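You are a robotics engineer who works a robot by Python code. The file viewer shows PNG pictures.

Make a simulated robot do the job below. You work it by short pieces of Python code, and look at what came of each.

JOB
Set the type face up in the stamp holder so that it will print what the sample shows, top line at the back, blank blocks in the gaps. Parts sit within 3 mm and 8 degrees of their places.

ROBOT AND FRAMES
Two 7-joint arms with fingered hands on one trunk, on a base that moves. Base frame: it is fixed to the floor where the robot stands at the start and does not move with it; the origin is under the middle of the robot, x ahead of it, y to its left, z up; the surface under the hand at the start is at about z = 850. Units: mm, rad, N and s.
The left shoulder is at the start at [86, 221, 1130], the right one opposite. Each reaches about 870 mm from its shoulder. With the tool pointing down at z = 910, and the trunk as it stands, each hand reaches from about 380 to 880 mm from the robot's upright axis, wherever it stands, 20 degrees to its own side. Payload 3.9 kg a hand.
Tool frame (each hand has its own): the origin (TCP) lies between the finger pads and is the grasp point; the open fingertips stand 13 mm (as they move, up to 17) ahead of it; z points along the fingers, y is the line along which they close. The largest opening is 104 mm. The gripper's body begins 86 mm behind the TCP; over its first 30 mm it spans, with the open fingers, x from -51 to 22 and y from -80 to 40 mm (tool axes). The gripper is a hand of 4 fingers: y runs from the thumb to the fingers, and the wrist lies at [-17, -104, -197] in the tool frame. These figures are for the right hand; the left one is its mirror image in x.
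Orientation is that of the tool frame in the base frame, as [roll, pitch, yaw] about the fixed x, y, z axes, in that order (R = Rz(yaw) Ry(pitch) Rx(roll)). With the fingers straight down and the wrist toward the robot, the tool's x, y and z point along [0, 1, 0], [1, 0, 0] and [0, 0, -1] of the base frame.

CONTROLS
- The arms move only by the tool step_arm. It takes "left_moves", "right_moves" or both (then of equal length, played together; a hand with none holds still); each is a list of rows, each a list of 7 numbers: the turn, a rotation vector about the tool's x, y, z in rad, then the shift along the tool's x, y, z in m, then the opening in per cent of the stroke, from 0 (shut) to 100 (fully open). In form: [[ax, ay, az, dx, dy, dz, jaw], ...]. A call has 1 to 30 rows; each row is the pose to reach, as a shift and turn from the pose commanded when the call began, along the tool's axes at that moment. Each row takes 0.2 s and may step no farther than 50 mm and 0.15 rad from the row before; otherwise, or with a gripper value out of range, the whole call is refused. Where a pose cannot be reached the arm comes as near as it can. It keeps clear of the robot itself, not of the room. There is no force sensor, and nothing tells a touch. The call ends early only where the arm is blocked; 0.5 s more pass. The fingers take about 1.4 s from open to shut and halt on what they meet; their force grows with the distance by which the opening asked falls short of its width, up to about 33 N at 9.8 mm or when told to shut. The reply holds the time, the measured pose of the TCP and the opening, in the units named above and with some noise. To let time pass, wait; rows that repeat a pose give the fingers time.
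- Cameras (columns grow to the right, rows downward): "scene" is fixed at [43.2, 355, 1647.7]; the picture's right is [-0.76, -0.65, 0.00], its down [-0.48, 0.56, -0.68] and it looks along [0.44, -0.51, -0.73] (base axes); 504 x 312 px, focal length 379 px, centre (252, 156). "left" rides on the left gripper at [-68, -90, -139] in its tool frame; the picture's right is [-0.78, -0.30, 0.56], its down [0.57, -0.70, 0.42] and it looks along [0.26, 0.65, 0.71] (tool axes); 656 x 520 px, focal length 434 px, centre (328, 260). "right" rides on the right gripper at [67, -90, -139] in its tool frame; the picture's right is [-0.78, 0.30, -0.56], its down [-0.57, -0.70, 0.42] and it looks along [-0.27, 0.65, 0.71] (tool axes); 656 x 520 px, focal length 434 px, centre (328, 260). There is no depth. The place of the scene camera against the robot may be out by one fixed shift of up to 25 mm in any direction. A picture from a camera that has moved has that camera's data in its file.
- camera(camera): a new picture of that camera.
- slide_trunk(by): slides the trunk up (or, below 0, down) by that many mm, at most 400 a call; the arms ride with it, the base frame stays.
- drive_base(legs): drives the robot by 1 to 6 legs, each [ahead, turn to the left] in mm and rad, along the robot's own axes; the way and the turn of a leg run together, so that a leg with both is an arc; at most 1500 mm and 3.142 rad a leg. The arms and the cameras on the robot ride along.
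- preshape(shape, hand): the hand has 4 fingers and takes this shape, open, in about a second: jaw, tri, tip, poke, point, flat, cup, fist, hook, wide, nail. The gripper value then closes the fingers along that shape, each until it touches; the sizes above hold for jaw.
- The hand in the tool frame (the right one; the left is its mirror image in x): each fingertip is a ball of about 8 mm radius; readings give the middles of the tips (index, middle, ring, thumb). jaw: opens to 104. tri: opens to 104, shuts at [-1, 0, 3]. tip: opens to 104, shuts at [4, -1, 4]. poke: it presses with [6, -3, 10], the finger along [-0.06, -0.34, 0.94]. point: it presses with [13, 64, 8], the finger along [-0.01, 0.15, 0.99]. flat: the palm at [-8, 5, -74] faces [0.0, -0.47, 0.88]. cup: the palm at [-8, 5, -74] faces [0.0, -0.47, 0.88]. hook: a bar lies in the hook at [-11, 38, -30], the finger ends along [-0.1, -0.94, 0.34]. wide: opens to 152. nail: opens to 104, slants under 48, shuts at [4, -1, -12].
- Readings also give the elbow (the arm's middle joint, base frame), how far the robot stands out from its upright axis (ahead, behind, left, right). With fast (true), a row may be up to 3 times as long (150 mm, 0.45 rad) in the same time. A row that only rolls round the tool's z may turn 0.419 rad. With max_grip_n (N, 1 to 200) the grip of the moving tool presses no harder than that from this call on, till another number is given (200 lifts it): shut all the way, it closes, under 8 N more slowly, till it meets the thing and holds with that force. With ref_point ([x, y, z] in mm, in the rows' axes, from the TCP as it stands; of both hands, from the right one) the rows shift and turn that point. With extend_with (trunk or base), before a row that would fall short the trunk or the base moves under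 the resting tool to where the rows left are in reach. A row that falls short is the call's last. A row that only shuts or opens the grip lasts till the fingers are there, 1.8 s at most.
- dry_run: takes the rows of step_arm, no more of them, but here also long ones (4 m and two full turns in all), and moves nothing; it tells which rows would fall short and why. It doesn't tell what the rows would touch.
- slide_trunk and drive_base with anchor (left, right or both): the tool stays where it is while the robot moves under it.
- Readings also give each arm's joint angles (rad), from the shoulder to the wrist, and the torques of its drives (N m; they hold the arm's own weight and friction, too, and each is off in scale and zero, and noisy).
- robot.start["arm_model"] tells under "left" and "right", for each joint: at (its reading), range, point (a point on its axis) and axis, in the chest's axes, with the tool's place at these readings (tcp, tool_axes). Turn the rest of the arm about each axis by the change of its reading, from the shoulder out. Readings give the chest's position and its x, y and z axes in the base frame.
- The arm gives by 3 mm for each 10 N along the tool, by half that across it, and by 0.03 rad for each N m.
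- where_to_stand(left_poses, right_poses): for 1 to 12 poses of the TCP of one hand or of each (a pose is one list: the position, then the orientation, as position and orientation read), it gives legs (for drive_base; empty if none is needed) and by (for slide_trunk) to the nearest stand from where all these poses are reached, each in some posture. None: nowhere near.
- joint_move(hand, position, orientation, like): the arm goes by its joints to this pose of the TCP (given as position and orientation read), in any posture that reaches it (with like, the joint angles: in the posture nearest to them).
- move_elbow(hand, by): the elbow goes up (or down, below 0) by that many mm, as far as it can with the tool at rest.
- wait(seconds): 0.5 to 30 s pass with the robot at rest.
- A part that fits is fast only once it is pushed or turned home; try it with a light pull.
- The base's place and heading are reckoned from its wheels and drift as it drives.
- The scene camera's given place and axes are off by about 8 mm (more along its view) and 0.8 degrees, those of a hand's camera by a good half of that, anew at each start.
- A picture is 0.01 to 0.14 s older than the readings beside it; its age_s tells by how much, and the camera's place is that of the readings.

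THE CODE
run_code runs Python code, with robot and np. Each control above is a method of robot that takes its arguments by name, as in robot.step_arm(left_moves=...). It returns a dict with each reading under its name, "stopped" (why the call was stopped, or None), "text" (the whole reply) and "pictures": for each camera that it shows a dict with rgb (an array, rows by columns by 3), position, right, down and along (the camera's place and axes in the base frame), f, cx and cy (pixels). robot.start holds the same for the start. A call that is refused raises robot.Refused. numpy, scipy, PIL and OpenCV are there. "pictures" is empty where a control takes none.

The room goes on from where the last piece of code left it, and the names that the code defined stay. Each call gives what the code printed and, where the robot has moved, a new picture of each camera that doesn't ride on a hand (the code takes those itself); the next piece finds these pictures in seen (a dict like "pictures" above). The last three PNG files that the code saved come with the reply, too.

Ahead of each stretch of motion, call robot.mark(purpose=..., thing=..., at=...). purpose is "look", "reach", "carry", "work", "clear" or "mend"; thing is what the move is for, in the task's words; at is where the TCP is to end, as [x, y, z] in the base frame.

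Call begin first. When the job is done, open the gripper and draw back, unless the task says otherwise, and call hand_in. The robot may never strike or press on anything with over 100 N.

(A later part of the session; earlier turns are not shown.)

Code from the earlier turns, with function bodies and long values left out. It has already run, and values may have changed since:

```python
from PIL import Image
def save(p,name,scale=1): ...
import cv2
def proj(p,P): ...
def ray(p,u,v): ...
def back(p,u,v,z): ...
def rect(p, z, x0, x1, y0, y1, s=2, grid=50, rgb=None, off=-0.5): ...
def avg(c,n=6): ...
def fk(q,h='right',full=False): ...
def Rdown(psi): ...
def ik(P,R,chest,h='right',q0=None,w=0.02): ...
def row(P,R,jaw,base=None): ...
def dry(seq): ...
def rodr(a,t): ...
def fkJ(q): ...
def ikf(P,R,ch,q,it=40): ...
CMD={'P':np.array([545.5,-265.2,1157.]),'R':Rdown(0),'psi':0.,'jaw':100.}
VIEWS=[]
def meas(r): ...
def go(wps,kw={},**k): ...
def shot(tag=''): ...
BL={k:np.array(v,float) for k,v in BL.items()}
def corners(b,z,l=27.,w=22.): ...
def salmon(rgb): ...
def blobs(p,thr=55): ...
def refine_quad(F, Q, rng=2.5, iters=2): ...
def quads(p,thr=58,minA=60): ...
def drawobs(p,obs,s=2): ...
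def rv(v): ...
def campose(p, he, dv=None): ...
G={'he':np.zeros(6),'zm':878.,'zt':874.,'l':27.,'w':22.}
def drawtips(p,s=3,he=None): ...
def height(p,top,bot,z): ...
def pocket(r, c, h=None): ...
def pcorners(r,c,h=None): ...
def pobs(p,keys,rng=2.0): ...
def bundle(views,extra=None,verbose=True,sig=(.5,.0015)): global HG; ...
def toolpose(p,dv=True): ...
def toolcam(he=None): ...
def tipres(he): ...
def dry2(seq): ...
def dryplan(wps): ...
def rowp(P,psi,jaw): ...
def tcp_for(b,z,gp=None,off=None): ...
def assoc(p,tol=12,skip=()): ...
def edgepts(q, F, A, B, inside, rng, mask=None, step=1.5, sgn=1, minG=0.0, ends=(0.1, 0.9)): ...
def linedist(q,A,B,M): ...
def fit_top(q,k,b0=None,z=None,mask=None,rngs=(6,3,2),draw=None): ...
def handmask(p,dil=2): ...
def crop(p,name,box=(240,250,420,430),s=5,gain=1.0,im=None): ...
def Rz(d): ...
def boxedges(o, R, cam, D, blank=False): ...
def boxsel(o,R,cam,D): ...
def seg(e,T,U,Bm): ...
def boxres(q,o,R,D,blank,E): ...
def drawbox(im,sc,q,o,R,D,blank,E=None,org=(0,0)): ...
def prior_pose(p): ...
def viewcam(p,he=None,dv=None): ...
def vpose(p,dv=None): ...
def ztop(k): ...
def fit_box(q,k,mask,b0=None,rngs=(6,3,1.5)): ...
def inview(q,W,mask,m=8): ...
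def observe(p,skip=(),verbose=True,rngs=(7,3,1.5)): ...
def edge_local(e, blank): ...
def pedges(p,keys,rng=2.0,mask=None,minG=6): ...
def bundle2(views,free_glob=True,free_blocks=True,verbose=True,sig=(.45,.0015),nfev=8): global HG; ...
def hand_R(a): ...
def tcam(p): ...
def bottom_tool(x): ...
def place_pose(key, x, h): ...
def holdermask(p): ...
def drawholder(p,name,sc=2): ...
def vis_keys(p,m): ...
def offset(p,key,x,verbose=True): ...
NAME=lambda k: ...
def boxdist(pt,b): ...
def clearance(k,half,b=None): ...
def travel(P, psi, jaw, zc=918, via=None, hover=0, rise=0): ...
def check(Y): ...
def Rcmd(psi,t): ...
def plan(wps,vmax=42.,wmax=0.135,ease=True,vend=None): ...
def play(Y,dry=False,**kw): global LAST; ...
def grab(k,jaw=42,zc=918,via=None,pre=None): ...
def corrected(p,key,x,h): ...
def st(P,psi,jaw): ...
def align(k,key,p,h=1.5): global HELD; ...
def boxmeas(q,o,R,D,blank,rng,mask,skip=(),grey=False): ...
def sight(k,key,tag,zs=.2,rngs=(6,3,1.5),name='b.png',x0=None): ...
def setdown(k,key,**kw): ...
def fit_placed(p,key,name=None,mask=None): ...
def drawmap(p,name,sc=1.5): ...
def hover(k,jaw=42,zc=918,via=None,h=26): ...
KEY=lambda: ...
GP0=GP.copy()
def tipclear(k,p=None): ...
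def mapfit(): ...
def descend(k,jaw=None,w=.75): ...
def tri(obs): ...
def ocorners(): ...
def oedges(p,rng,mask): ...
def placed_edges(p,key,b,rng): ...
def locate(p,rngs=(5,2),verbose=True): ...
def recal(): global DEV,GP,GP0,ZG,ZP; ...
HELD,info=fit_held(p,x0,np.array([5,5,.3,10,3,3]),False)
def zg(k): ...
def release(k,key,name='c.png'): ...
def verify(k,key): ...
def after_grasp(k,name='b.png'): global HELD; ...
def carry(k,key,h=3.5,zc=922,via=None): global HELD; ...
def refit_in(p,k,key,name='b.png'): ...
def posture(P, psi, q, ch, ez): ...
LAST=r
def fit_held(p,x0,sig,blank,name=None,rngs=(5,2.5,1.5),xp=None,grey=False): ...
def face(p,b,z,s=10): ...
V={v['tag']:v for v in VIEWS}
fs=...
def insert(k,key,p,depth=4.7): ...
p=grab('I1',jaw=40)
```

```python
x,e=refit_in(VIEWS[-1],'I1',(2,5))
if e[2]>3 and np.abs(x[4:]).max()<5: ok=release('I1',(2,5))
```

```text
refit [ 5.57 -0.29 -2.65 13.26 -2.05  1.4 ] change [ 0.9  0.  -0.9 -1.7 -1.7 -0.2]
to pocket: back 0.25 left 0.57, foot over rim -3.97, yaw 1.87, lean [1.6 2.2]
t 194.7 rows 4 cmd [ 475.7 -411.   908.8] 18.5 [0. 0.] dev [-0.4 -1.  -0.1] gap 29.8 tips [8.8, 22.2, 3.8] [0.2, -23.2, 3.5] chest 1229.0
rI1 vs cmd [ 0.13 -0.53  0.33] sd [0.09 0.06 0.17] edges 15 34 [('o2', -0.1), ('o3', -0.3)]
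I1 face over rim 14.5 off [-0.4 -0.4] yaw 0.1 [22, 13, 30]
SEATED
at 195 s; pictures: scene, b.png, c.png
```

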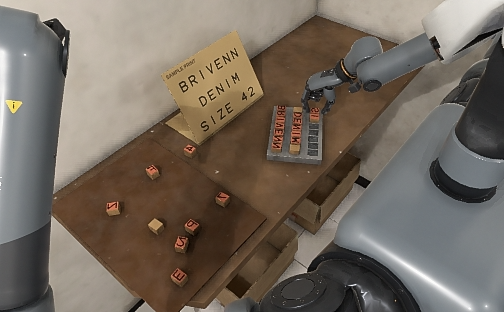

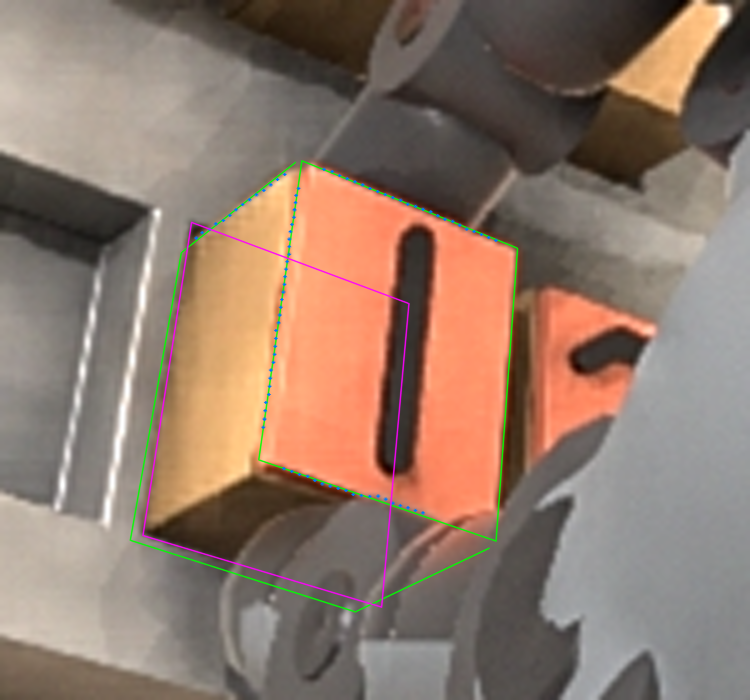

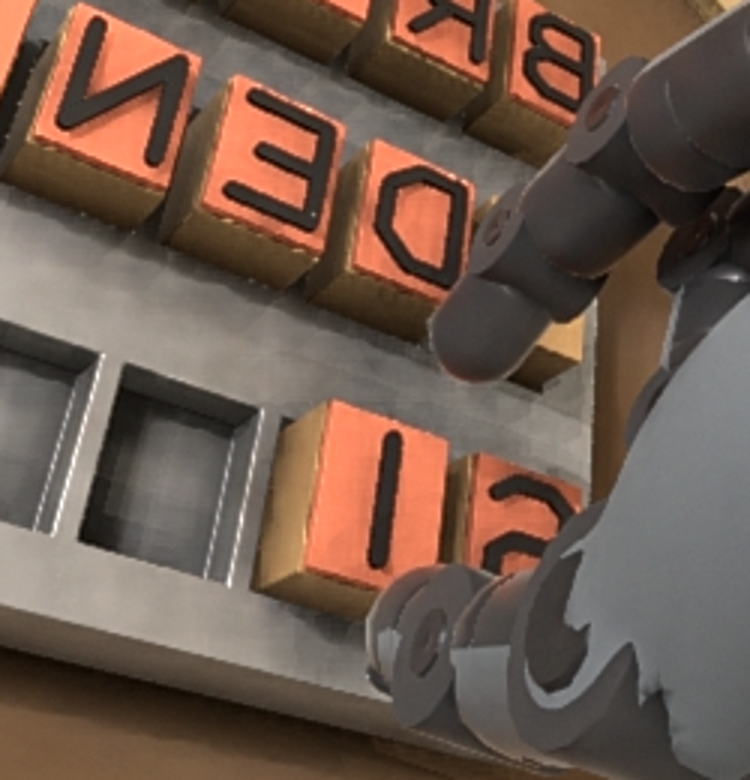

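```python
def insert(k,key,p,depth=4.7):
    P,psi=corrected(p,key,HELD,-depth)
    d=vpose(p)[0]-p['Pc'];P=P+d-(np.array([0,-.2,.1])+[.65,.25,.2]*d)
    top=min(depth+1.8,CMD['P'][2]-P[2])
    play(np.array([st(P+[0,0,top],psi,0),st(P+[0,0,depth*.55],psi,0),st(P,psi,0)]))
    return verify(k,key)
def setdown(k,key,**kw):
    x0=HELD.copy();p=carry(k,key,**kw);e,dy=offset(p,key,HELD,False)
    if abs(HELD[2]-x0[2])>.8 or np.abs(HELD[4:]).max()>4 or np.linalg.norm(e[:2])>2.3 or abs(dy)>4: print('LOOK FIRST');crop(p,'a.png',gain=1.4,s=4);return False
    p=insert(k,key,p)
    if not p['ok']: refit_in(p,k,key,'a.png');return False
    return release(k,key)
DEV=np.array([.1,0.,0.])
p=grab('Z',jaw=40);print(LAST['right_joint angles'],LAST['right_elbow'])
if p['good']:
    ok=setdown('Z',(2,4));print(LAST['right_joint angles'],LAST['right_elbow'])
```

```text
clearance [('b2', 132.3), ('b2', 89.2)]
t 200.4 rows 20 cmd [665.4 174.  879.5] 39.8 [0. 0.] dev [-0.6 -1.  -0.8] gap 22.2 tips [8.2, 16.9, 4.1] [-0.6, -19.4, 2.8] chest 1228.6
held Z [ 4.12 -0.8  -2.23 15.51 -0.65  1.26] was [ 4.8 -1.2 -1.8] [('t0', 24, 0.6), ('t2', 6, 0.2), ('t3', 32, 0.0), ('b2', 9, 0.4), ('b3', 31, 0.1), ('v0', 15, 0.3)]
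[1.241, 0.07, -1.292, 0.888, 0.942, -0.777, 0.513] [351.9, -150.4, 1135.4]
t 204.7 rows 19 cmd [ 462.4 -387.1  893. ] 19.4 [0. 0.] dev [-1.7 -0.3  0.1] gap 22.1 tips [8.2, 16.9, 4.1] [-0.2, -20.7, 2.5] chest 1228.7
pZ vs cmd [-0.53 -0.39  0.17] sd [0.08 0.05 0.15] edges 16 25 [('o2', -0.3), ('o3', -0.2)]
held [ 4.53 -1.03 -2.3  13.49 -0.28  0.97] change [-0.1 -0.1 -0.1 -0.5  0.4 -0.3] [('t0', 24, 0.5), ('t2', 7, 0.2), ('t3', 32, -0.0), ('b2', 10, 0.2), ('b3', 31, 0.0), ('v0', 15, 0.5)]
to pocket: back 0.89 left -0.18, foot over rim 3.75, yaw 0.54, lean [1.3 0.1]
t 205.6 rows 3 cmd [ 463.1 -386.8  884.6] 19.9 [0. 0.] dev [-0.8 -0.6  1.5] gap 22.1 tips [8.2, 16.9, 4.1] [-0.2, -20.7, 2.5] chest 1228.7
iZ vs cmd [ 0.03 -0.05  0.46] sd [0.08 0.05 0.15] edges 16 29 [('o2', -0.2), ('o3', -0.3)]
to pocket: back -0.43 left 0.00, foot over rim -4.37, yaw 0.03, lean [1.4 0.1]
edge shifts in hand (px) [0.6, -0.1, 0.6] torque change [ 0.3 -0.   0.3  0.2]
IN
t 207.4 rows 4 cmd [ 462.6 -387.1  908.6] 19.9 [0. 0.] dev [0.3 0.7 0.6] gap 29.2 tips [8.5, 22.5, 4.0] [-0.3, -24.2, 3.7] chest 1228.7
rZ vs cmd [0.05 0.73 0.48] sd [0.09 0.06 0.16] edges 15 29 [('o2', -0.1), ('o3', -0.2)]
Z face over rim 15.2 off [-0.1 -0. ] yaw 0.2 [22, 12, 30]
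SEATED
[0.414, 1.937, -1.084, 2.215, 0.995, -0.227, 0.627] [96.2, -500.8, 1315.2]
at 207 s; pictures: scene, b.png, c.png
```

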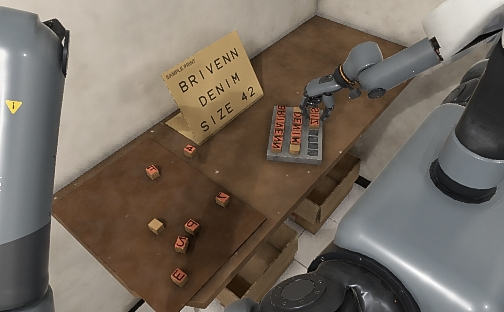

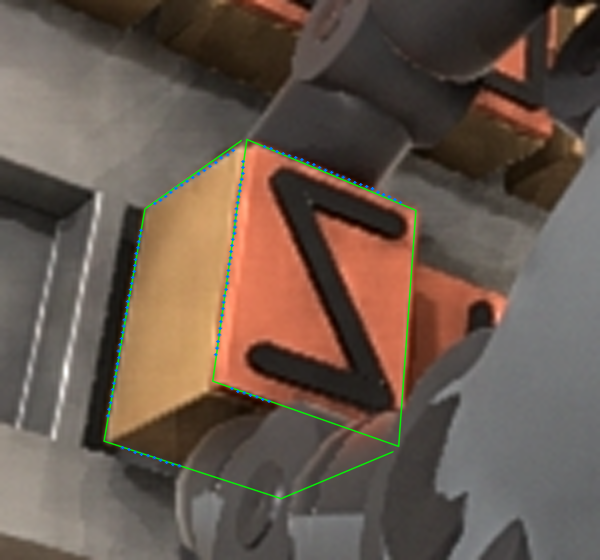

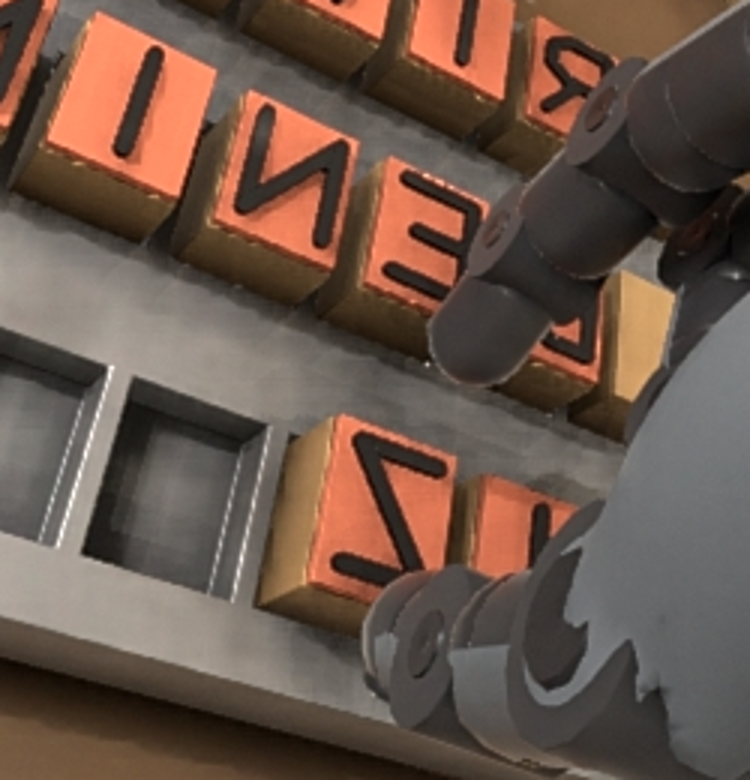

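```python
def roundtrip(k,key,via=None,via2=None,n=13):
    sv={a:(b.copy() if hasattr(b,'copy') else b) for a,b in CMD.items()}
    P,psi=tcp_for(BL[k],zg(k));Y1=plan(travel(P,psi,40,918,via,hover=24))
    CMD.update(P=P,psi=psi,tilt=np.zeros(2));P2,psi2=place_pose(key,np.array([4.6,-1.2,-2,14,0,0]),-4)
    Y2=plan(travel(P2,psi2,0,922,via2,hover=24,rise=30));CMD.update(sv)
    pick=lambda Y:Y[np.linspace(0,len(Y)-1,min(len(Y),15)).round().astype(int)]
    return play(np.vstack([pick(Y1),pick(Y2)]),dry=True)
d=roundtrip('E3',(2,3));print(d)
if d=='every row is in reach':
    p,out=hover('E3',jaw=40);print(LAST['right_joint angles'],LAST['right_elbow'])
    for k,b in out.items(): BL[k]=b
    mapfit();tipclear('E3');drawmap(p,'a.png',1.2)
```

```text
every row is in reach
clearance [('2', 82.3), ('2', 50.8)]
t 212.5 rows 23 cmd [403.6 194.8 905.5] 172.5 [0. 0.] dev [ 0.6  1.  -0.8] gap 40.4 tips [9.1, 28.1, 3.9] [0.4, -29.6, 3.2] chest 1226.4
hE3 {'E3': ([-0.5, 1.6, 0.4], 5)}
[1.363, -0.058, -1.225, 1.03, 1.895, -1.614, -1.702] [348.2, -108.2, 1160.8]
hE3 vs cmd [ 0.31 -1.02 -0.47] [-0.04 -0.04  0.16] vs tcp [-0.3 -2.   0.3] vs cam [ 0.6 -1.1 -0.8] sd [0.25 0.26 0.46]
tip middles to [('2', 84.9, 'own', 16.3), ('2', 49.3, 'own', 14.9)]
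at 212 s; pictures: scene, a.png
```

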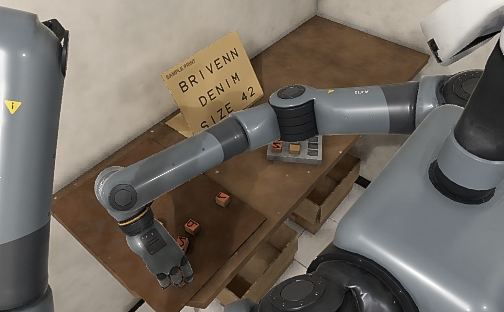

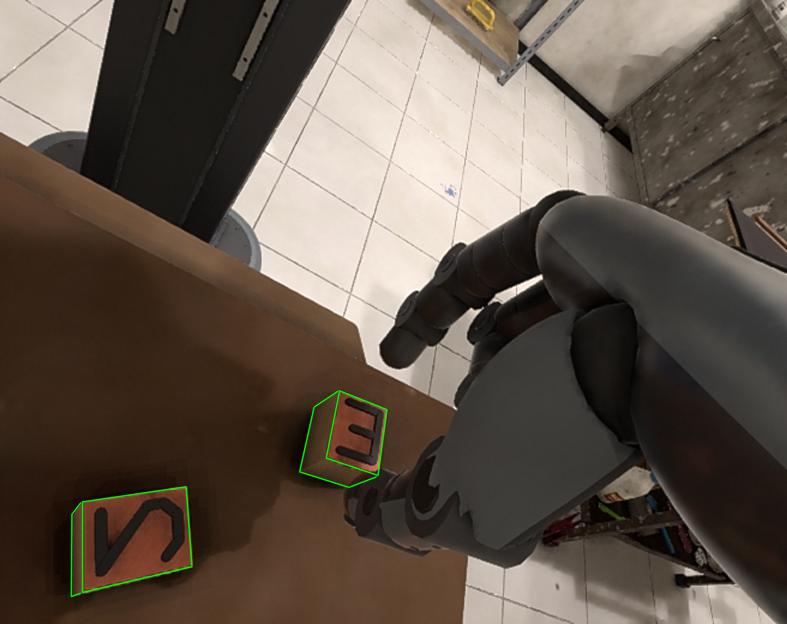

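```python
p=descend('E3')
if p['good']:
    ok=setdown('E3',(2,3));print(LAST['right_joint angles'],LAST['right_elbow'])
```

```text
t 214.8 rows 4 cmd [403.3 195.7 879.9] 172.6 [0. 0.] dev [-0.4 -1.4 -0.3] gap 22.9 tips [7.3, 15.7, 4.0] [-1.0, -20.9, 2.3] chest 1229.1
held E3 [ 3.56 -1.34 -1.4  15.68 -0.5  -0.23] was [ 4.9 -2.2 -1. ] [('t0', 7, 1.0), ('t2', 4, 0.1), ('t3', 33, -0.0), ('b2', 9, 0.1), ('b3', 31, -0.0), ('v0', 15, -0.0)]
at 215 s; pictures: scene, b.png
```

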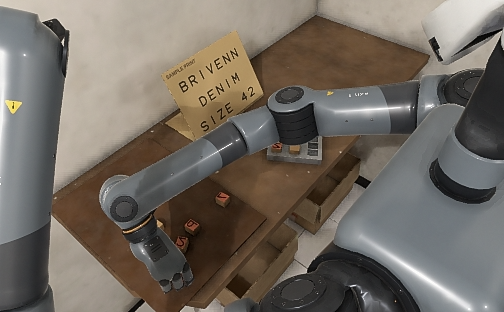

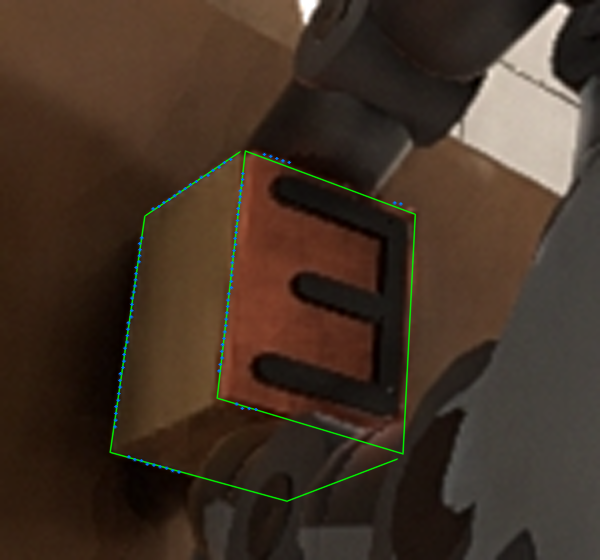

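```python
p=VIEWS[-1];q=viewcam(p);qq=dict(q);qq['rgb']=np.clip(p['rgb'].astype(float)*2,0,255).astype(np.uint8)
b,E,n=fit_box(qq,'2',None,rngs=(7,3,1.5));print(b,BL['2'],n)
if n>=3:
    p['eo']={'2':[(e,M[np.linspace(0,len(M)-1,6).round().astype(int)]) for e,M in E]};bundle2([p],free_glob=False,free_blocks=False)
Pt,Rt=vpose(p);o=Rt.T@(np.r_[BL['E3'][:2],G['zm']]-Pt);print(o.round(2))
pp=dict(p);pp['rgb']=qq['rgb'];x0=HELD.copy();x0[2]=o[2]-.35
HELD,info=fit_held(pp,x0,np.array([5,5,.3,10,3,3]),False);print(HELD.round(2),info)
ok=setdown('E3',(2,3));print(LAST['right_joint angles'],LAST['right_elbow'])
```

```text
[459.28419695 135.23198377 119.32595002] [459.99143308 133.98415941 119.15434992] 3
gE3 vs cmd [ 0.28 -1.96 -0.01] [ 0.01 -0.05 -0.04] vs tcp [ 0.7 -0.6  0.3] vs cam [ 1.6 -0.3 -0.8] sd [0.17 0.1  0.46]
[ 3.75 -1.32 -1.2 ]
[ 3.79 -1.06 -1.7  15.21 -0.65  0.92] [('t0', 23, 0.6), ('t2', 4, 1.6), ('t3', 33, -0.0), ('b2', 9, 0.4), ('b3', 31, 0.1), ('v0', 15, 0.3)]
t 220.2 rows 24 cmd [ 447.6 -364.2  893.5] 19.7 [0. 0.] dev [-0.9 -0.3 -0.9] gap 22.8 tips [7.3, 15.7, 4.0] [-0.4, -21.0, 2.5] chest 1229.3
pE3 vs cmd [-0.01 -0.59 -0.31] sd [0.08 0.05 0.1 ] edges 12 22 [('o1', -0.0), ('o2', -0.1), ('o3', -0.1)]
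held [ 4.04 -1.21 -1.76 13.66 -0.13  0.26] change [-0.2 -0.1 -0.1 -0.   0.5 -0.7] [('t0', 24, 0.4), ('t2', 6, 0.2), ('t3', 32, -0.0), ('b2', 10, 0.2), ('b3', 31, 0.1), ('v0', 15, 0.7)]
to pocket: back 0.36 left 0.52, foot over rim 3.24, yaw -0.19, lean [0.5 0.3]
t 221.2 rows 3 cmd [ 447.6 -363.8  885.3] 19.5 [0. 0.] dev [-1.1  0.  -0.1] gap 22.8 tips [7.3, 15.7, 4.0] [-0.4, -21.0, 2.5] chest 1229.3
iE3 vs cmd [ 0.01 -0.08  0.11] sd [0.08 0.05 0.1 ] edges 11 22 [('o1', -0.0), ('o2', -0.1), ('o3', -0.0)]
to pocket: back -0.18 left -0.23, foot over rim -4.62, yaw 0.28, lean [0.5 0.2]
edge shifts in hand (px) [0.4, -0.0, 0.9] torque change [-0.8 -0.5 -0.4 -0.4]
IN
t 223.0 rows 4 cmd [ 447.1 -364.1  909.3] 19.5 [0. 0.] dev [-1.1  0.1 -0.5] gap 30.6 tips [9.5, 21.4, 4.1] [1.0, -23.3, 2.7] chest 1229.2
rE3 vs cmd [-0.23  0.36  0.39] sd [0.1  0.07 0.18] edges 12 22 [('o2', -0.1), ('o3', 0.0)]
E3 face over rim 14.6 off [0.  0.1] yaw 0.2 [22, 12, 30]
SEATED
[0.852, 1.963, -1.597, 2.286, 0.646, -0.223, 0.915] [86.7, -499.4, 1320.0]
at 223 s; pictures: scene, b.png, c.png
```

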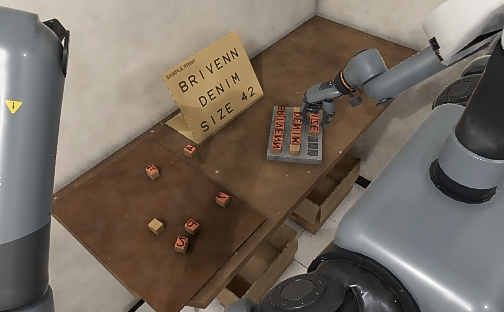

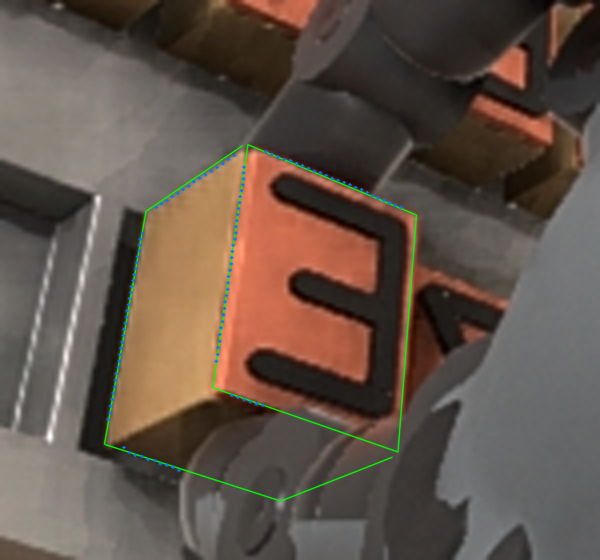

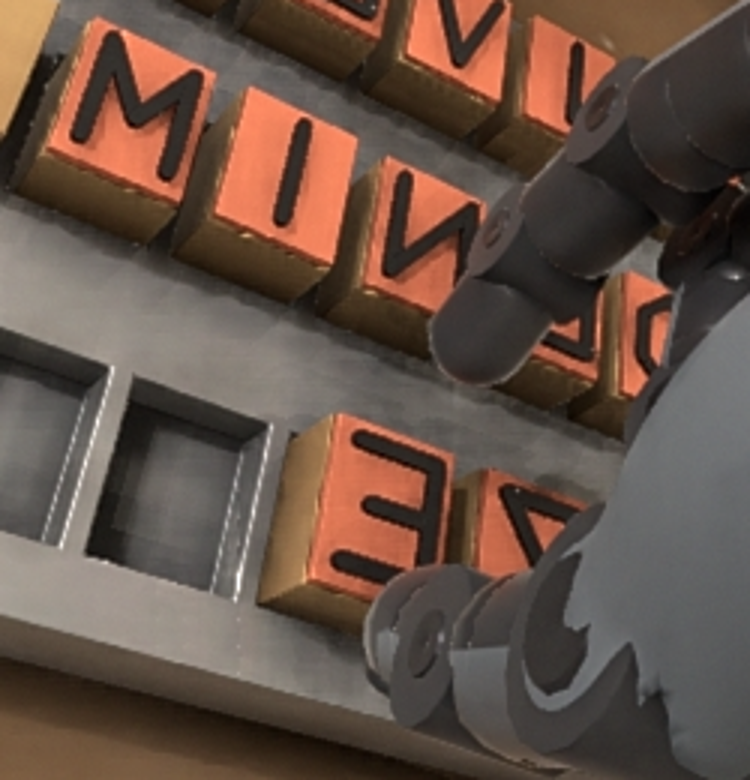

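```python
d=roundtrip('b2',(2,2));print(d)
if d=='every row is in reach':
    p=grab('b2',jaw=40);print(LAST['right_joint angles'],LAST['right_elbow'])
    if p['good']:
        ok=setdown('b2',(2,2));print(LAST['right_joint angles'],LAST['right_elbow'])
```

```text
every row is in reach
clearance [('P', 93.8), ('2', 38.9)]
t 228.3 rows 17 cmd [542.7 135.9 879.5] -7.8 [0. 0.] dev [-0.3 -0.6  0.7] gap 21.4 tips [7.9, 16.3, 4.0] [-1.7, -20.9, 3.3] chest 1229.0
held b2 [ 4.34 -2.21 -1.11 16.12 -1.09 -0.1 ] was [ 5.4 -1.1 -1. ] [('t0', 24, -0.1), ('t1', 20, -0.1), ('t2', 3, -0.2), ('t3', 32, 0.0), ('b2', 10, -0.4), ('b3', 32, -0.0), ('v0', 15, 0.1)]
[1.265, 0.253, -1.564, 1.543, 0.614, -1.431, 1.864] [363.7, -206.0, 1146.1]
t 232.0 rows 16 cmd [ 433.6 -341.9  894.1] 18.7 [0. 0.] dev [-1.6  0.5 -1. ] gap 21.6 tips [7.9, 16.3, 4.0] [0.1, -21.6, 2.8] chest 1230.5
pb2 vs cmd [-0.16  0.13  0.04] sd [0.1  0.06 0.15] edges 8 17 [('o1', -0.0), ('o2', -0.2)]
held [ 4.4  -1.99 -0.97 14.14  1.01  0.13] change [-0.4  0.3  0.1 -0.5  2.1  0.2] [('t0', 22, -0.3), ('t1', 20, -0.4), ('t2', 5, -0.1), ('t3', 33, -0.1), ('b2', 11, -0.5), ('b3', 31, -0.1), ('v0', 15, -0.1)]
to pocket: back 0.05 left -0.52, foot over rim 3.40, yaw 0.47, lean [ 0.2 -1. ]
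t 232.9 rows 3 cmd [ 433.9 -342.   886. ] 19.2 [0. 0.] dev [-1.9  0.5  0.1] gap 21.6 tips [7.9, 16.3, 4.0] [0.1, -21.6, 2.8] chest 1230.5
ib2 vs cmd [-0.38  0.2  -0.15] sd [0.11 0.05 0.15] edges 8 15 [('o1', -0.0), ('o2', -0.1)]
to pocket: back 0.02 left -0.47, foot over rim -4.96, yaw -0.02, lean [ 0.2 -1. ]
edge shifts in hand (px) [-0.2, -0.4, -0.1] torque change [-0.3  0.1 -0.2 -0.6]
IN
t 235.0 rows 4 cmd [ 433.4 -342.4  910. ] 19.2 [0. 0.] dev [ 0.3  1.  -0.2] gap 29.5 tips [8.7, 22.6, 3.9] [-0.1, -23.6, 2.8] chest 1230.4
rb2 vs cmd [-0.23  0.56 -0.24] sd [0.11 0.07 0.16] edges 8 18 [('o1', -0.1), ('o2', -0.3)]
b2 face over rim 13.9 off [-0.2 -0.3] yaw -0.6 [22, 16, 14, 31]
SEATED
[0.833, 1.967, -1.623, 2.327, 0.403, -0.237, 1.136] [85.6, -498.4, 1324.5]
at 235 s; pictures: scene, b.png, c.png
```

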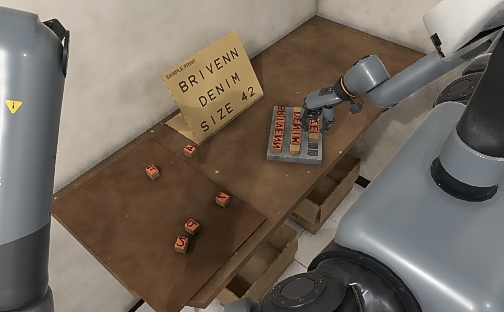

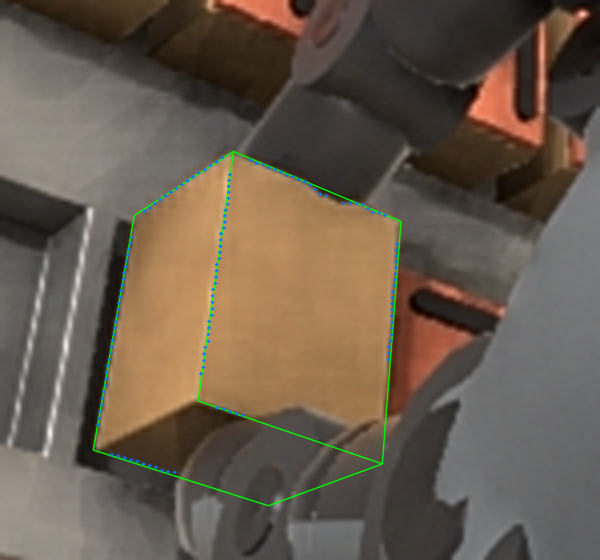

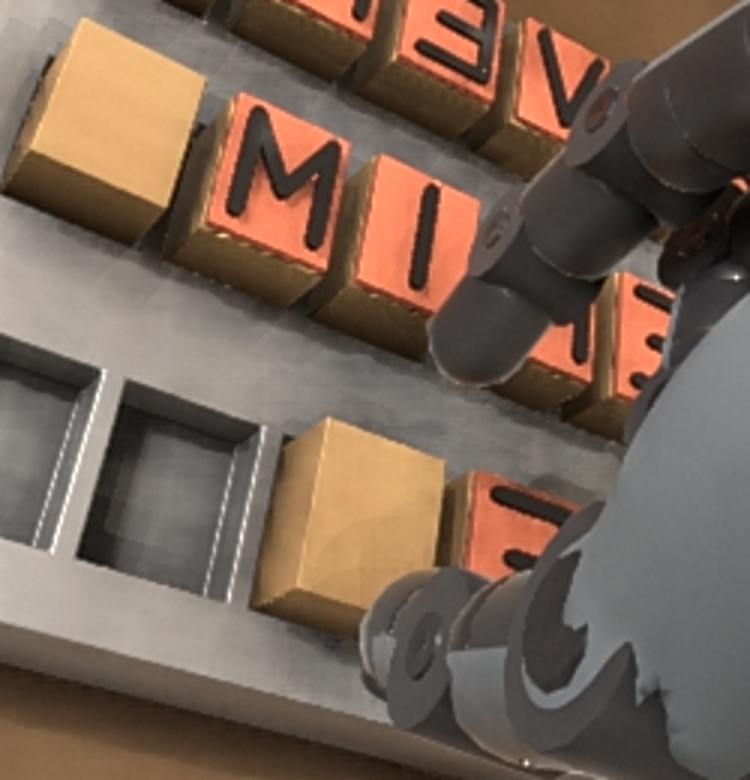

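```python
q=toolcam()
def at_x(u,v,x):
    d=ray(q,u,v);return (q['position']+d*(x-q['position'][0])/d[0]).round(1)
print('middle PIP hub',at_x(402,275,-2),at_x(402,275,0),' index PIP hub',at_x(369,228,21),'index DIP hub',at_x(333,270,17))
V={v['tag']:v for v in VIEWS}
P,psi=tcp_for(BL['4'],zg('4'));print(P,psi)
A=tri([(V['start'],(215.5,67.5)),(V['w1'],(393,19))]);B=tri([(V['start'],(96,255.5)),(V['w1'],(250.5,235)),(V['hB'],(359,95)),(V['hV'],(300.5,33))]);print(A,B)
Image.fromarray(seen['scene']['rgb']).crop((290,40,420,150)).resize((910,770),Image.BICUBIC).save('a.png')
Image.fromarray(np.clip(V['rB']['rgb']*2.2,0,255).astype(np.uint8)).crop((300,150,520,380)).resize((880,920),Image.BICUBIC).save('b.png')
```

```text
middle PIP hub [ -2.   26.2 -30.5] [  0.   22.9 -33.6]  index PIP hub [ 21.   31.  -35.1] index DIP hub [17.  27.9 -6.4]
[669.68859772 -86.20956584 870.55643859] -3.325305709685381
[ 790.1 -119.5 1043.9] [ 675.9 -122.3  853.3]
at 235 s; pictures: a.png, b.png
```

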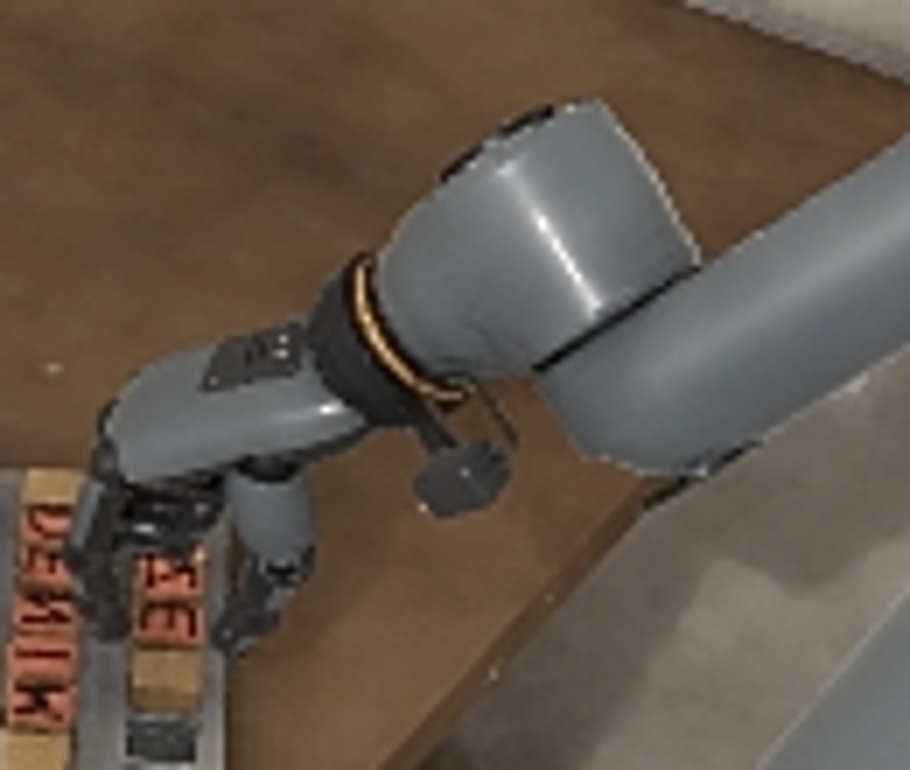

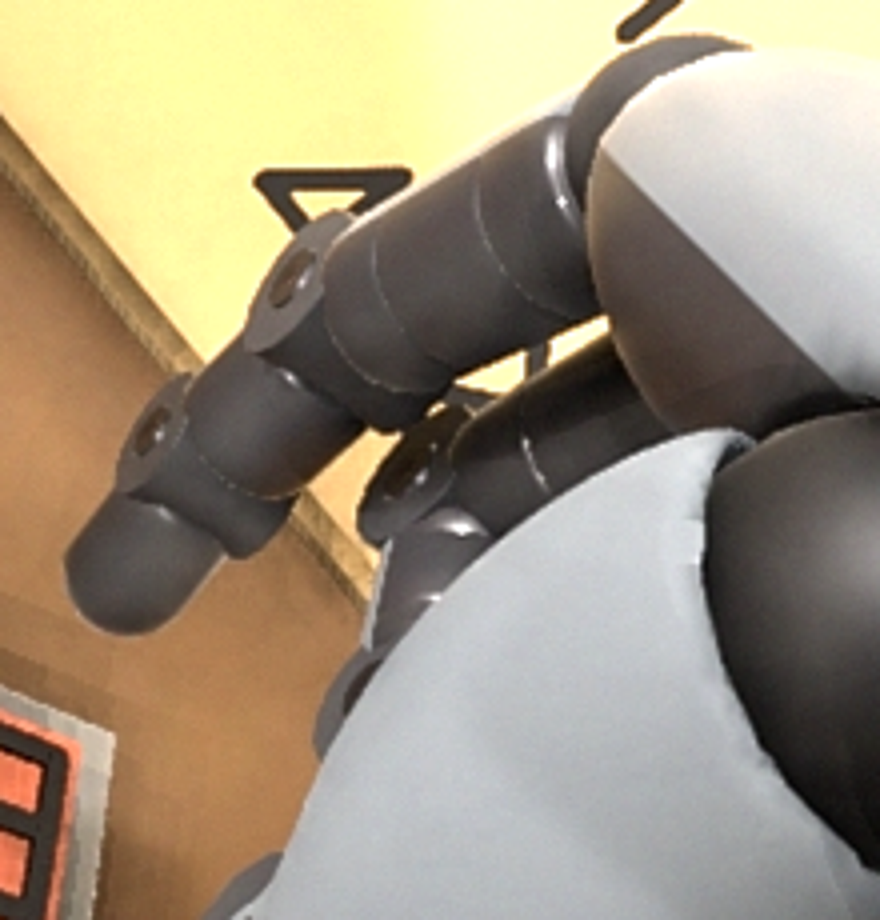

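```python
GP=np.array([3.9,-1.3])
d=roundtrip('4',(2,1));print(d)
if d=='every row is in reach':
    p=grab('4',jaw=38);print(LAST['right_joint angles'],LAST['right_elbow'],LAST['right_fingertips']);save(p,'a.png',1.2)
GP=GP0.copy()
```

```text
every row is in reach
clearance [('F', 104.6), ('F', 119.2)]
t 238.8 rows 13 cmd [669.5 -85.2 870.6] -3.3 [0. 0.] dev [ 0.3 -0.1 -0.9] gap 22.2 tips [8.2, 16.4, 4.3] [-0.9, -21.9, 2.4] chest 1228.4
g4 vs cmd [-0.13  0.02  0.38] [-0.08 -0.02  0.05] vs tcp [-0.4  0.2  1.2] vs cam [ 0.6  0.3 -0.5] sd [0.28 0.12 0.43]
held 4 [ 3.58 -1.96 -1.56 13.96 -0.36  0.15] was [ 3.9 -1.2 -1.2] [('t0', 24, 0.2), ('t2', 4, 0.2), ('t3', 32, 0.0), ('b3', 31, 0.1), ('v0', 15, 0.6)]
[1.199, 0.759, -1.564, 1.55, 0.658, -0.97, 1.501] [341.1, -344.9, 1175.8] [[8.2, 16.4, 4.3], [-11.8, -2.9, -48.1], [-29.9, -6.5, -56.0], [-0.9, -21.9, 2.4]]
at 239 s; pictures: scene, b.png, a.png
```

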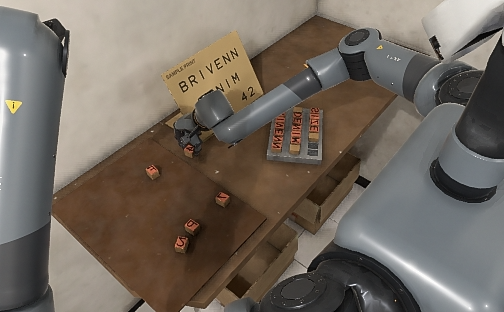

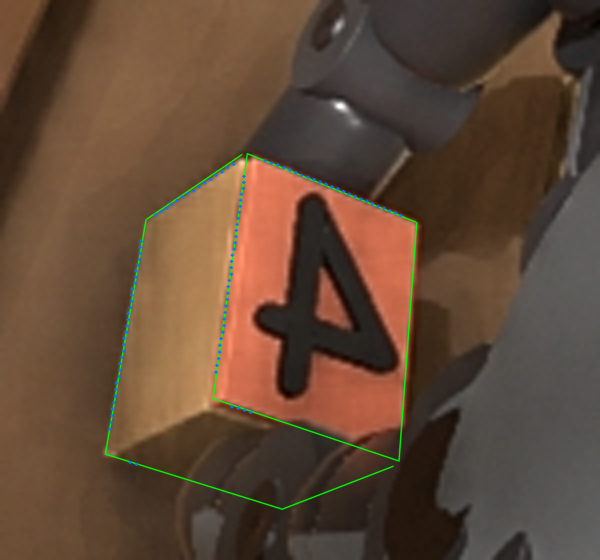

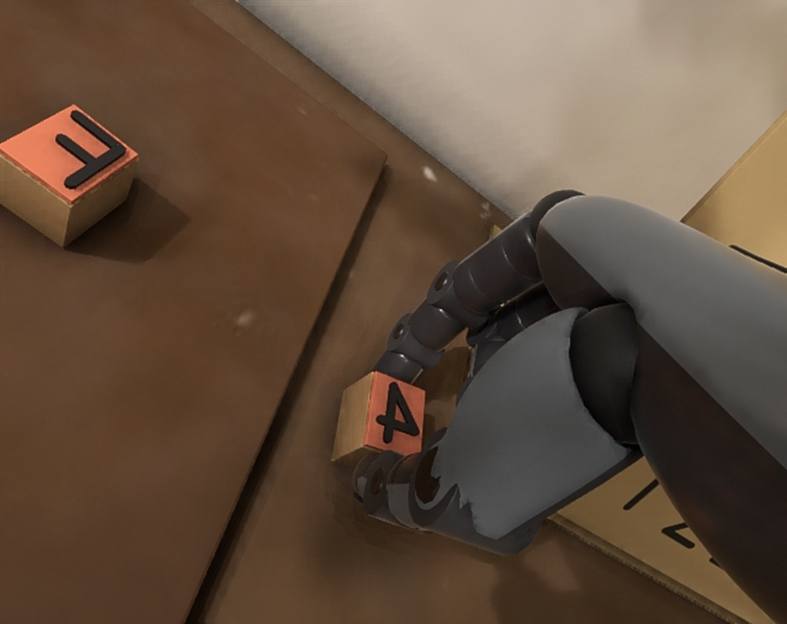

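```python
DEV=np.array([-.2,0.,0.])
ok=setdown('4',(2,1),zc=924);print(LAST['right_joint angles'],LAST['right_elbow'])
print(BL['2'],clearance('2',25),clearance('2',27))
```

```text
t 241.8 rows 13 cmd [ 418.9 -318.8  893.7] 20.9 [0. 0.] dev [-0.5 -0.5 -0.9] gap 20.4 tips [8.2, 16.4, 4.3] [-0.1, -20.5, 2.6] chest 1227.2
p4 vs cmd [ 0.4   0.35 -0.51] sd [0.14 0.07 0.19] edges 4 10 [('o1', 0.0), ('o2', 0.2), ('o3', 0.1)]
held [ 3.67 -1.7  -1.59 13.53 -0.18  0.84] change [-0.4  0.4 -0.   1.1  0.2  0.7] [('t0', 24, 0.2), ('t2', 5, 0.2), ('t3', 32, -0.0), ('b2', 10, -0.0), ('b3', 31, 0.1), ('v0', 15, 0.6)]
to pocket: back -0.66 left 0.51, foot over rim 3.01, yaw -1.29, lean [0.9 0.4]
t 242.7 rows 3 cmd [ 418.1 -318.4  885.5] 19.6 [0. 0.] dev [ 0.2 -0.3 -0.4] gap 20.4 tips [8.2, 16.4, 4.3] [-0.1, -20.5, 2.6] chest 1227.2
i4 vs cmd [ 0.43 -0.24  0.17] sd [0.14 0.07 0.18] edges 4 10 [('o1', -0.0), ('o2', 0.0), ('o3', 0.0)]
to pocket: back -0.07 left 0.21, foot over rim -4.53, yaw -0.02, lean [1.  0.4]
edge shifts in hand (px) [0.2, -0.0, 0.6] torque change [ 0.2  0.2 -0.1  0.2]
IN
t 244.7 rows 4 cmd [ 417.6 -318.7  909.5] 19.6 [0. 0.] dev [-0.4  0.3  0.4] gap 28.0 tips [9.4, 22.8, 5.3] [0.3, -24.0, 3.3] chest 1227.2
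r4 vs cmd [-0.14  0.04  0.56] sd [0.13 0.08 0.2 ] edges 4 10 [('o1', -0.1), ('o2', -0.0), ('o3', -0.1)]
4 face over rim 14.9 off [0.1 0. ] yaw -0.4 [22, 13, 30]
SEATED
[0.829, 1.988, -1.637, 2.4, 0.288, -0.278, 1.232] [83.8, -498.5, 1320.9]
[459.99143308 133.98415941 119.15434992] [('P', np.float64(60.3)), ('P', np.float64(14.1))] [('P', np.float64(62.3)), ('P', np.float64(12.3))]
at 245 s; pictures: scene, b.png, c.png
```

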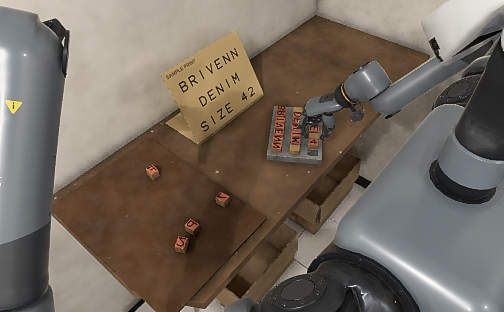

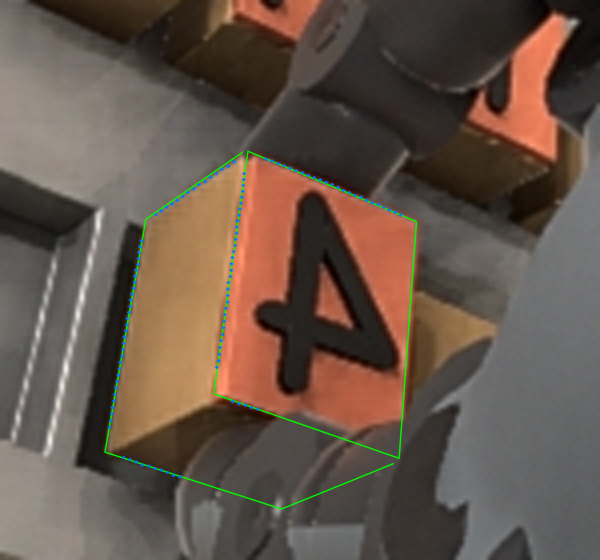

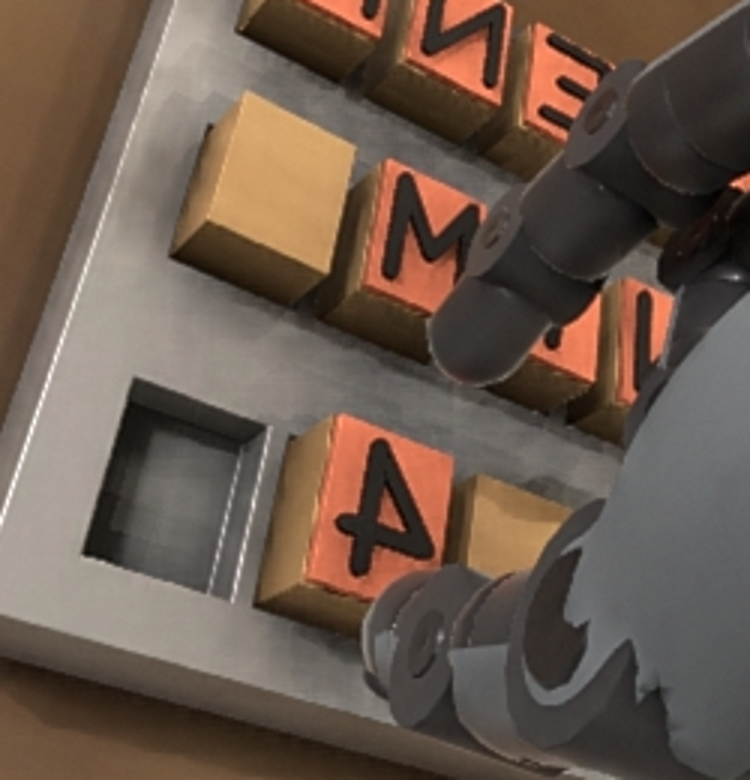

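```python
d=roundtrip('2',(2,0));print(d)
if d=='every row is in reach':
    p,out=hover('2',jaw=33);print(LAST['right_joint angles'],LAST['right_elbow'])
    for k,b in out.items(): BL[k]=b
    mapfit();tipclear('2');drawmap(p,'a.png',1.2)
```

```text
every row is in reach
clearance [('P', 60.3), ('P', 14.1)]
t 248.2 rows 15 cmd [464.3 136.8 905.5] 106.2 [0. 0.] dev [-1.3  1.4 -0.4] gap 31.4 tips [9.5, 24.1, 4.9] [0.2, -26.1, 3.3] chest 1224.9
h2 {'2': ([0.7, 1.1, -0.0], 6), 'P': ([0.8, 1.3, 0.1], 5)}
[1.447, 0.529, -1.536, 1.662, 1.881, -0.73, -0.639] [378.9, -264.5, 1220.7]
h2 vs cmd [-0.95  0.5  -0.29] [-0.2   0.26 -0.27] vs tcp [ 0.4 -0.9  0.1] vs cam [ 1.2 -1.1 -2. ] sd [0.16 0.2  0.41]
tip middles to [('P', 61.4, 'own', 12.5), ('P', 13.2, 'own', 11.5)]
at 248 s; pictures: scene, a.png
```

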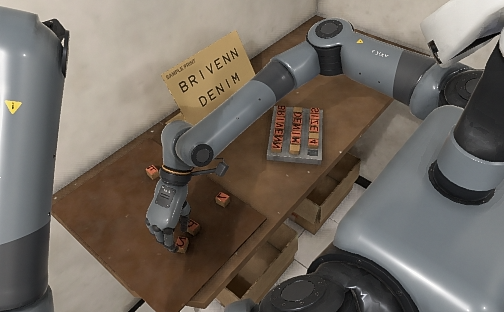

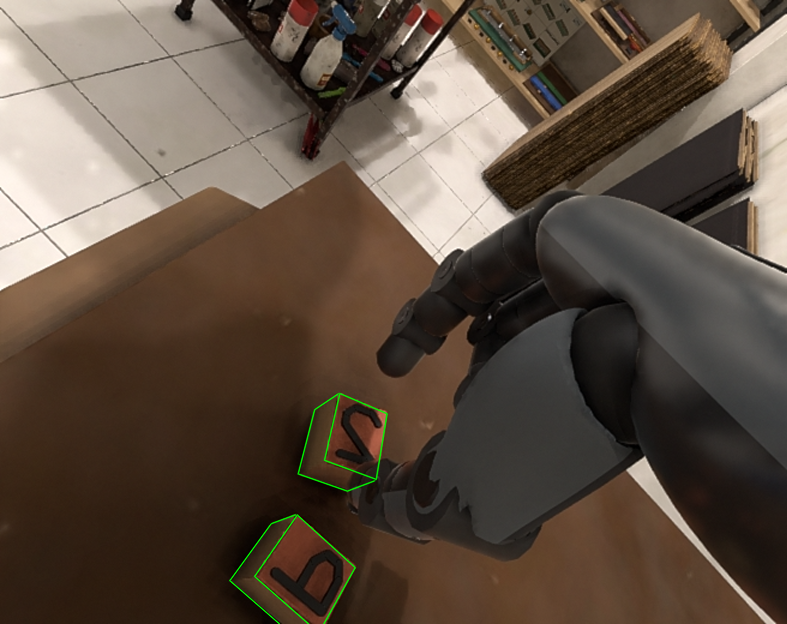

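```python
p=descend('2');observe(p,skip=['2']);save(p,'a.png',1.2);print(p['good'])
```

```text
t 250.3 rows 4 cmd [465.5 136.5 879.7] 104.0 [0. 0.] dev [0.3 1.6 0.8] gap 22.6 tips [7.9, 17.0, 3.9] [-0.2, -20.6, 3.3] chest 1224.9
g2 vs cmd [-0.95  0.02  0.03] [0.   0.23 0.02] vs tcp [-1.2 -1.6 -0.7] vs cam [ 1.6 -0.4 -0.8] sd [0.16 0.16 0.47]
held 2 [ 4.4  -1.1  -1.72 18.49 -1.22  0.86] was [ 4.6 -1.2 -1.3] [('t0', 23, 0.4), ('t2', 4, 0.6), ('t3', 33, -0.0), ('b2', 8, 0.5), ('b3', 31, -0.0), ('v0', 7, 0.8)]
g2 {'P': ([0.0, 0.0, 1.3], 5)}
True
at 250 s; pictures: scene, b.png, a.png
```

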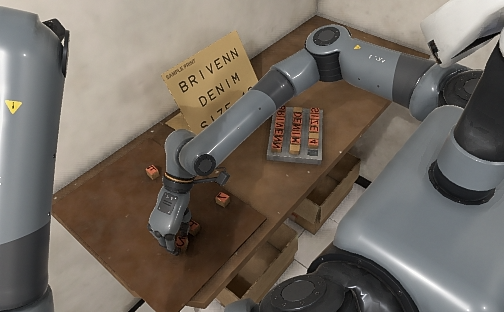

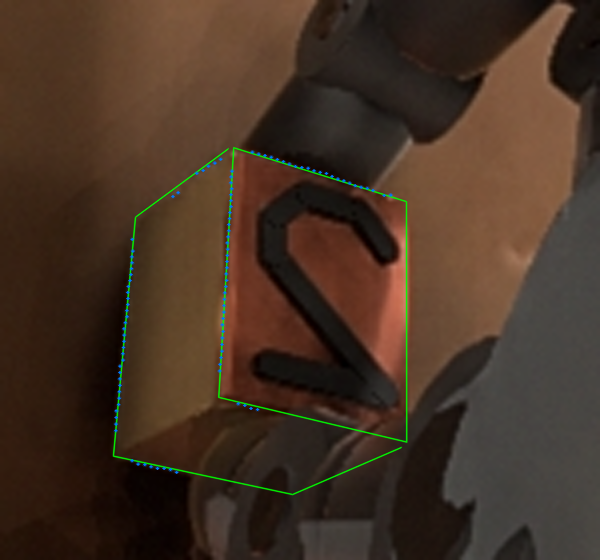

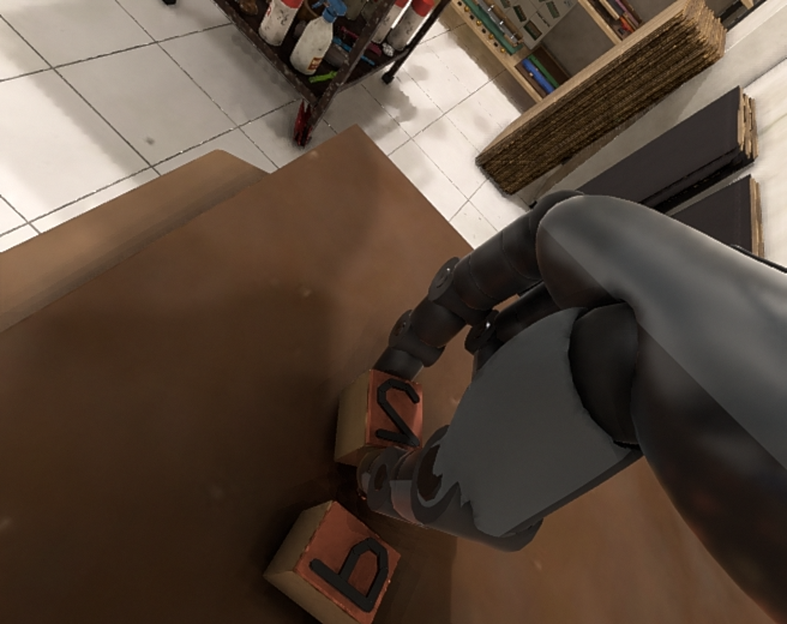

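```python
DEV=np.array([0.,0.1,0.])
p=carry('2',(2,0),zc=920);print(LAST['right_joint angles'])
q=viewcam(p);C=pcorners(2,0);F=-cv2.cvtColor(p['rgb'],cv2.COLOR_RGB2GRAY).astype(float)
for i,ends in ((3,(.1,.9)),(2,(.65,.92))):
    t,M,w=edgepts(q,F,C[i],C[(i+1)%4],C.mean(0),2,None,minG=3,ends=ends);print(i,len(M),np.median(linedist(q,C[i],C[(i+1)%4],M)).round(2))
im=drawholder(p,'a.png',3);Image.fromarray(im[500:1500,400:1300]).save('a.png')
```

```text
t 253.9 rows 16 cmd [ 403.1 -297.3  893.5] 16.4 [0. 0.] dev [-1.2  0.8 -0.8] gap 22.3 tips [7.9, 17.0, 3.9] [0.2, -20.1, 3.1] chest 1229.2
p2 vs cmd [-0.08  0.69 -0.39] sd [0.23 0.15 0.22] edges 0 7 [('o0', -0.1), ('o1', -0.0), ('o2', 0.2), ('o3', 0.3)]
held [ 4.78 -0.94 -1.74 15.4  -0.64  1.7 ] change [-0.1  0.3 -0.  -1.6  0.6  0.8] [('t0', 24, 0.1), ('t2', 7, 0.1), ('t3', 32, -0.0), ('b2', 10, -0.0), ('b3', 31, 0.1), ('v0', 15, 0.7)]
to pocket: back -0.13 left -0.63, foot over rim 3.15, yaw 1.35, lean [1.7 0.5]
[1.096, 1.932, -1.995, 2.41, 0.007, -0.37, 1.496]
3 33 0.4
2 8 0.4
at 254 s; pictures: scene, b.png, a.png
```

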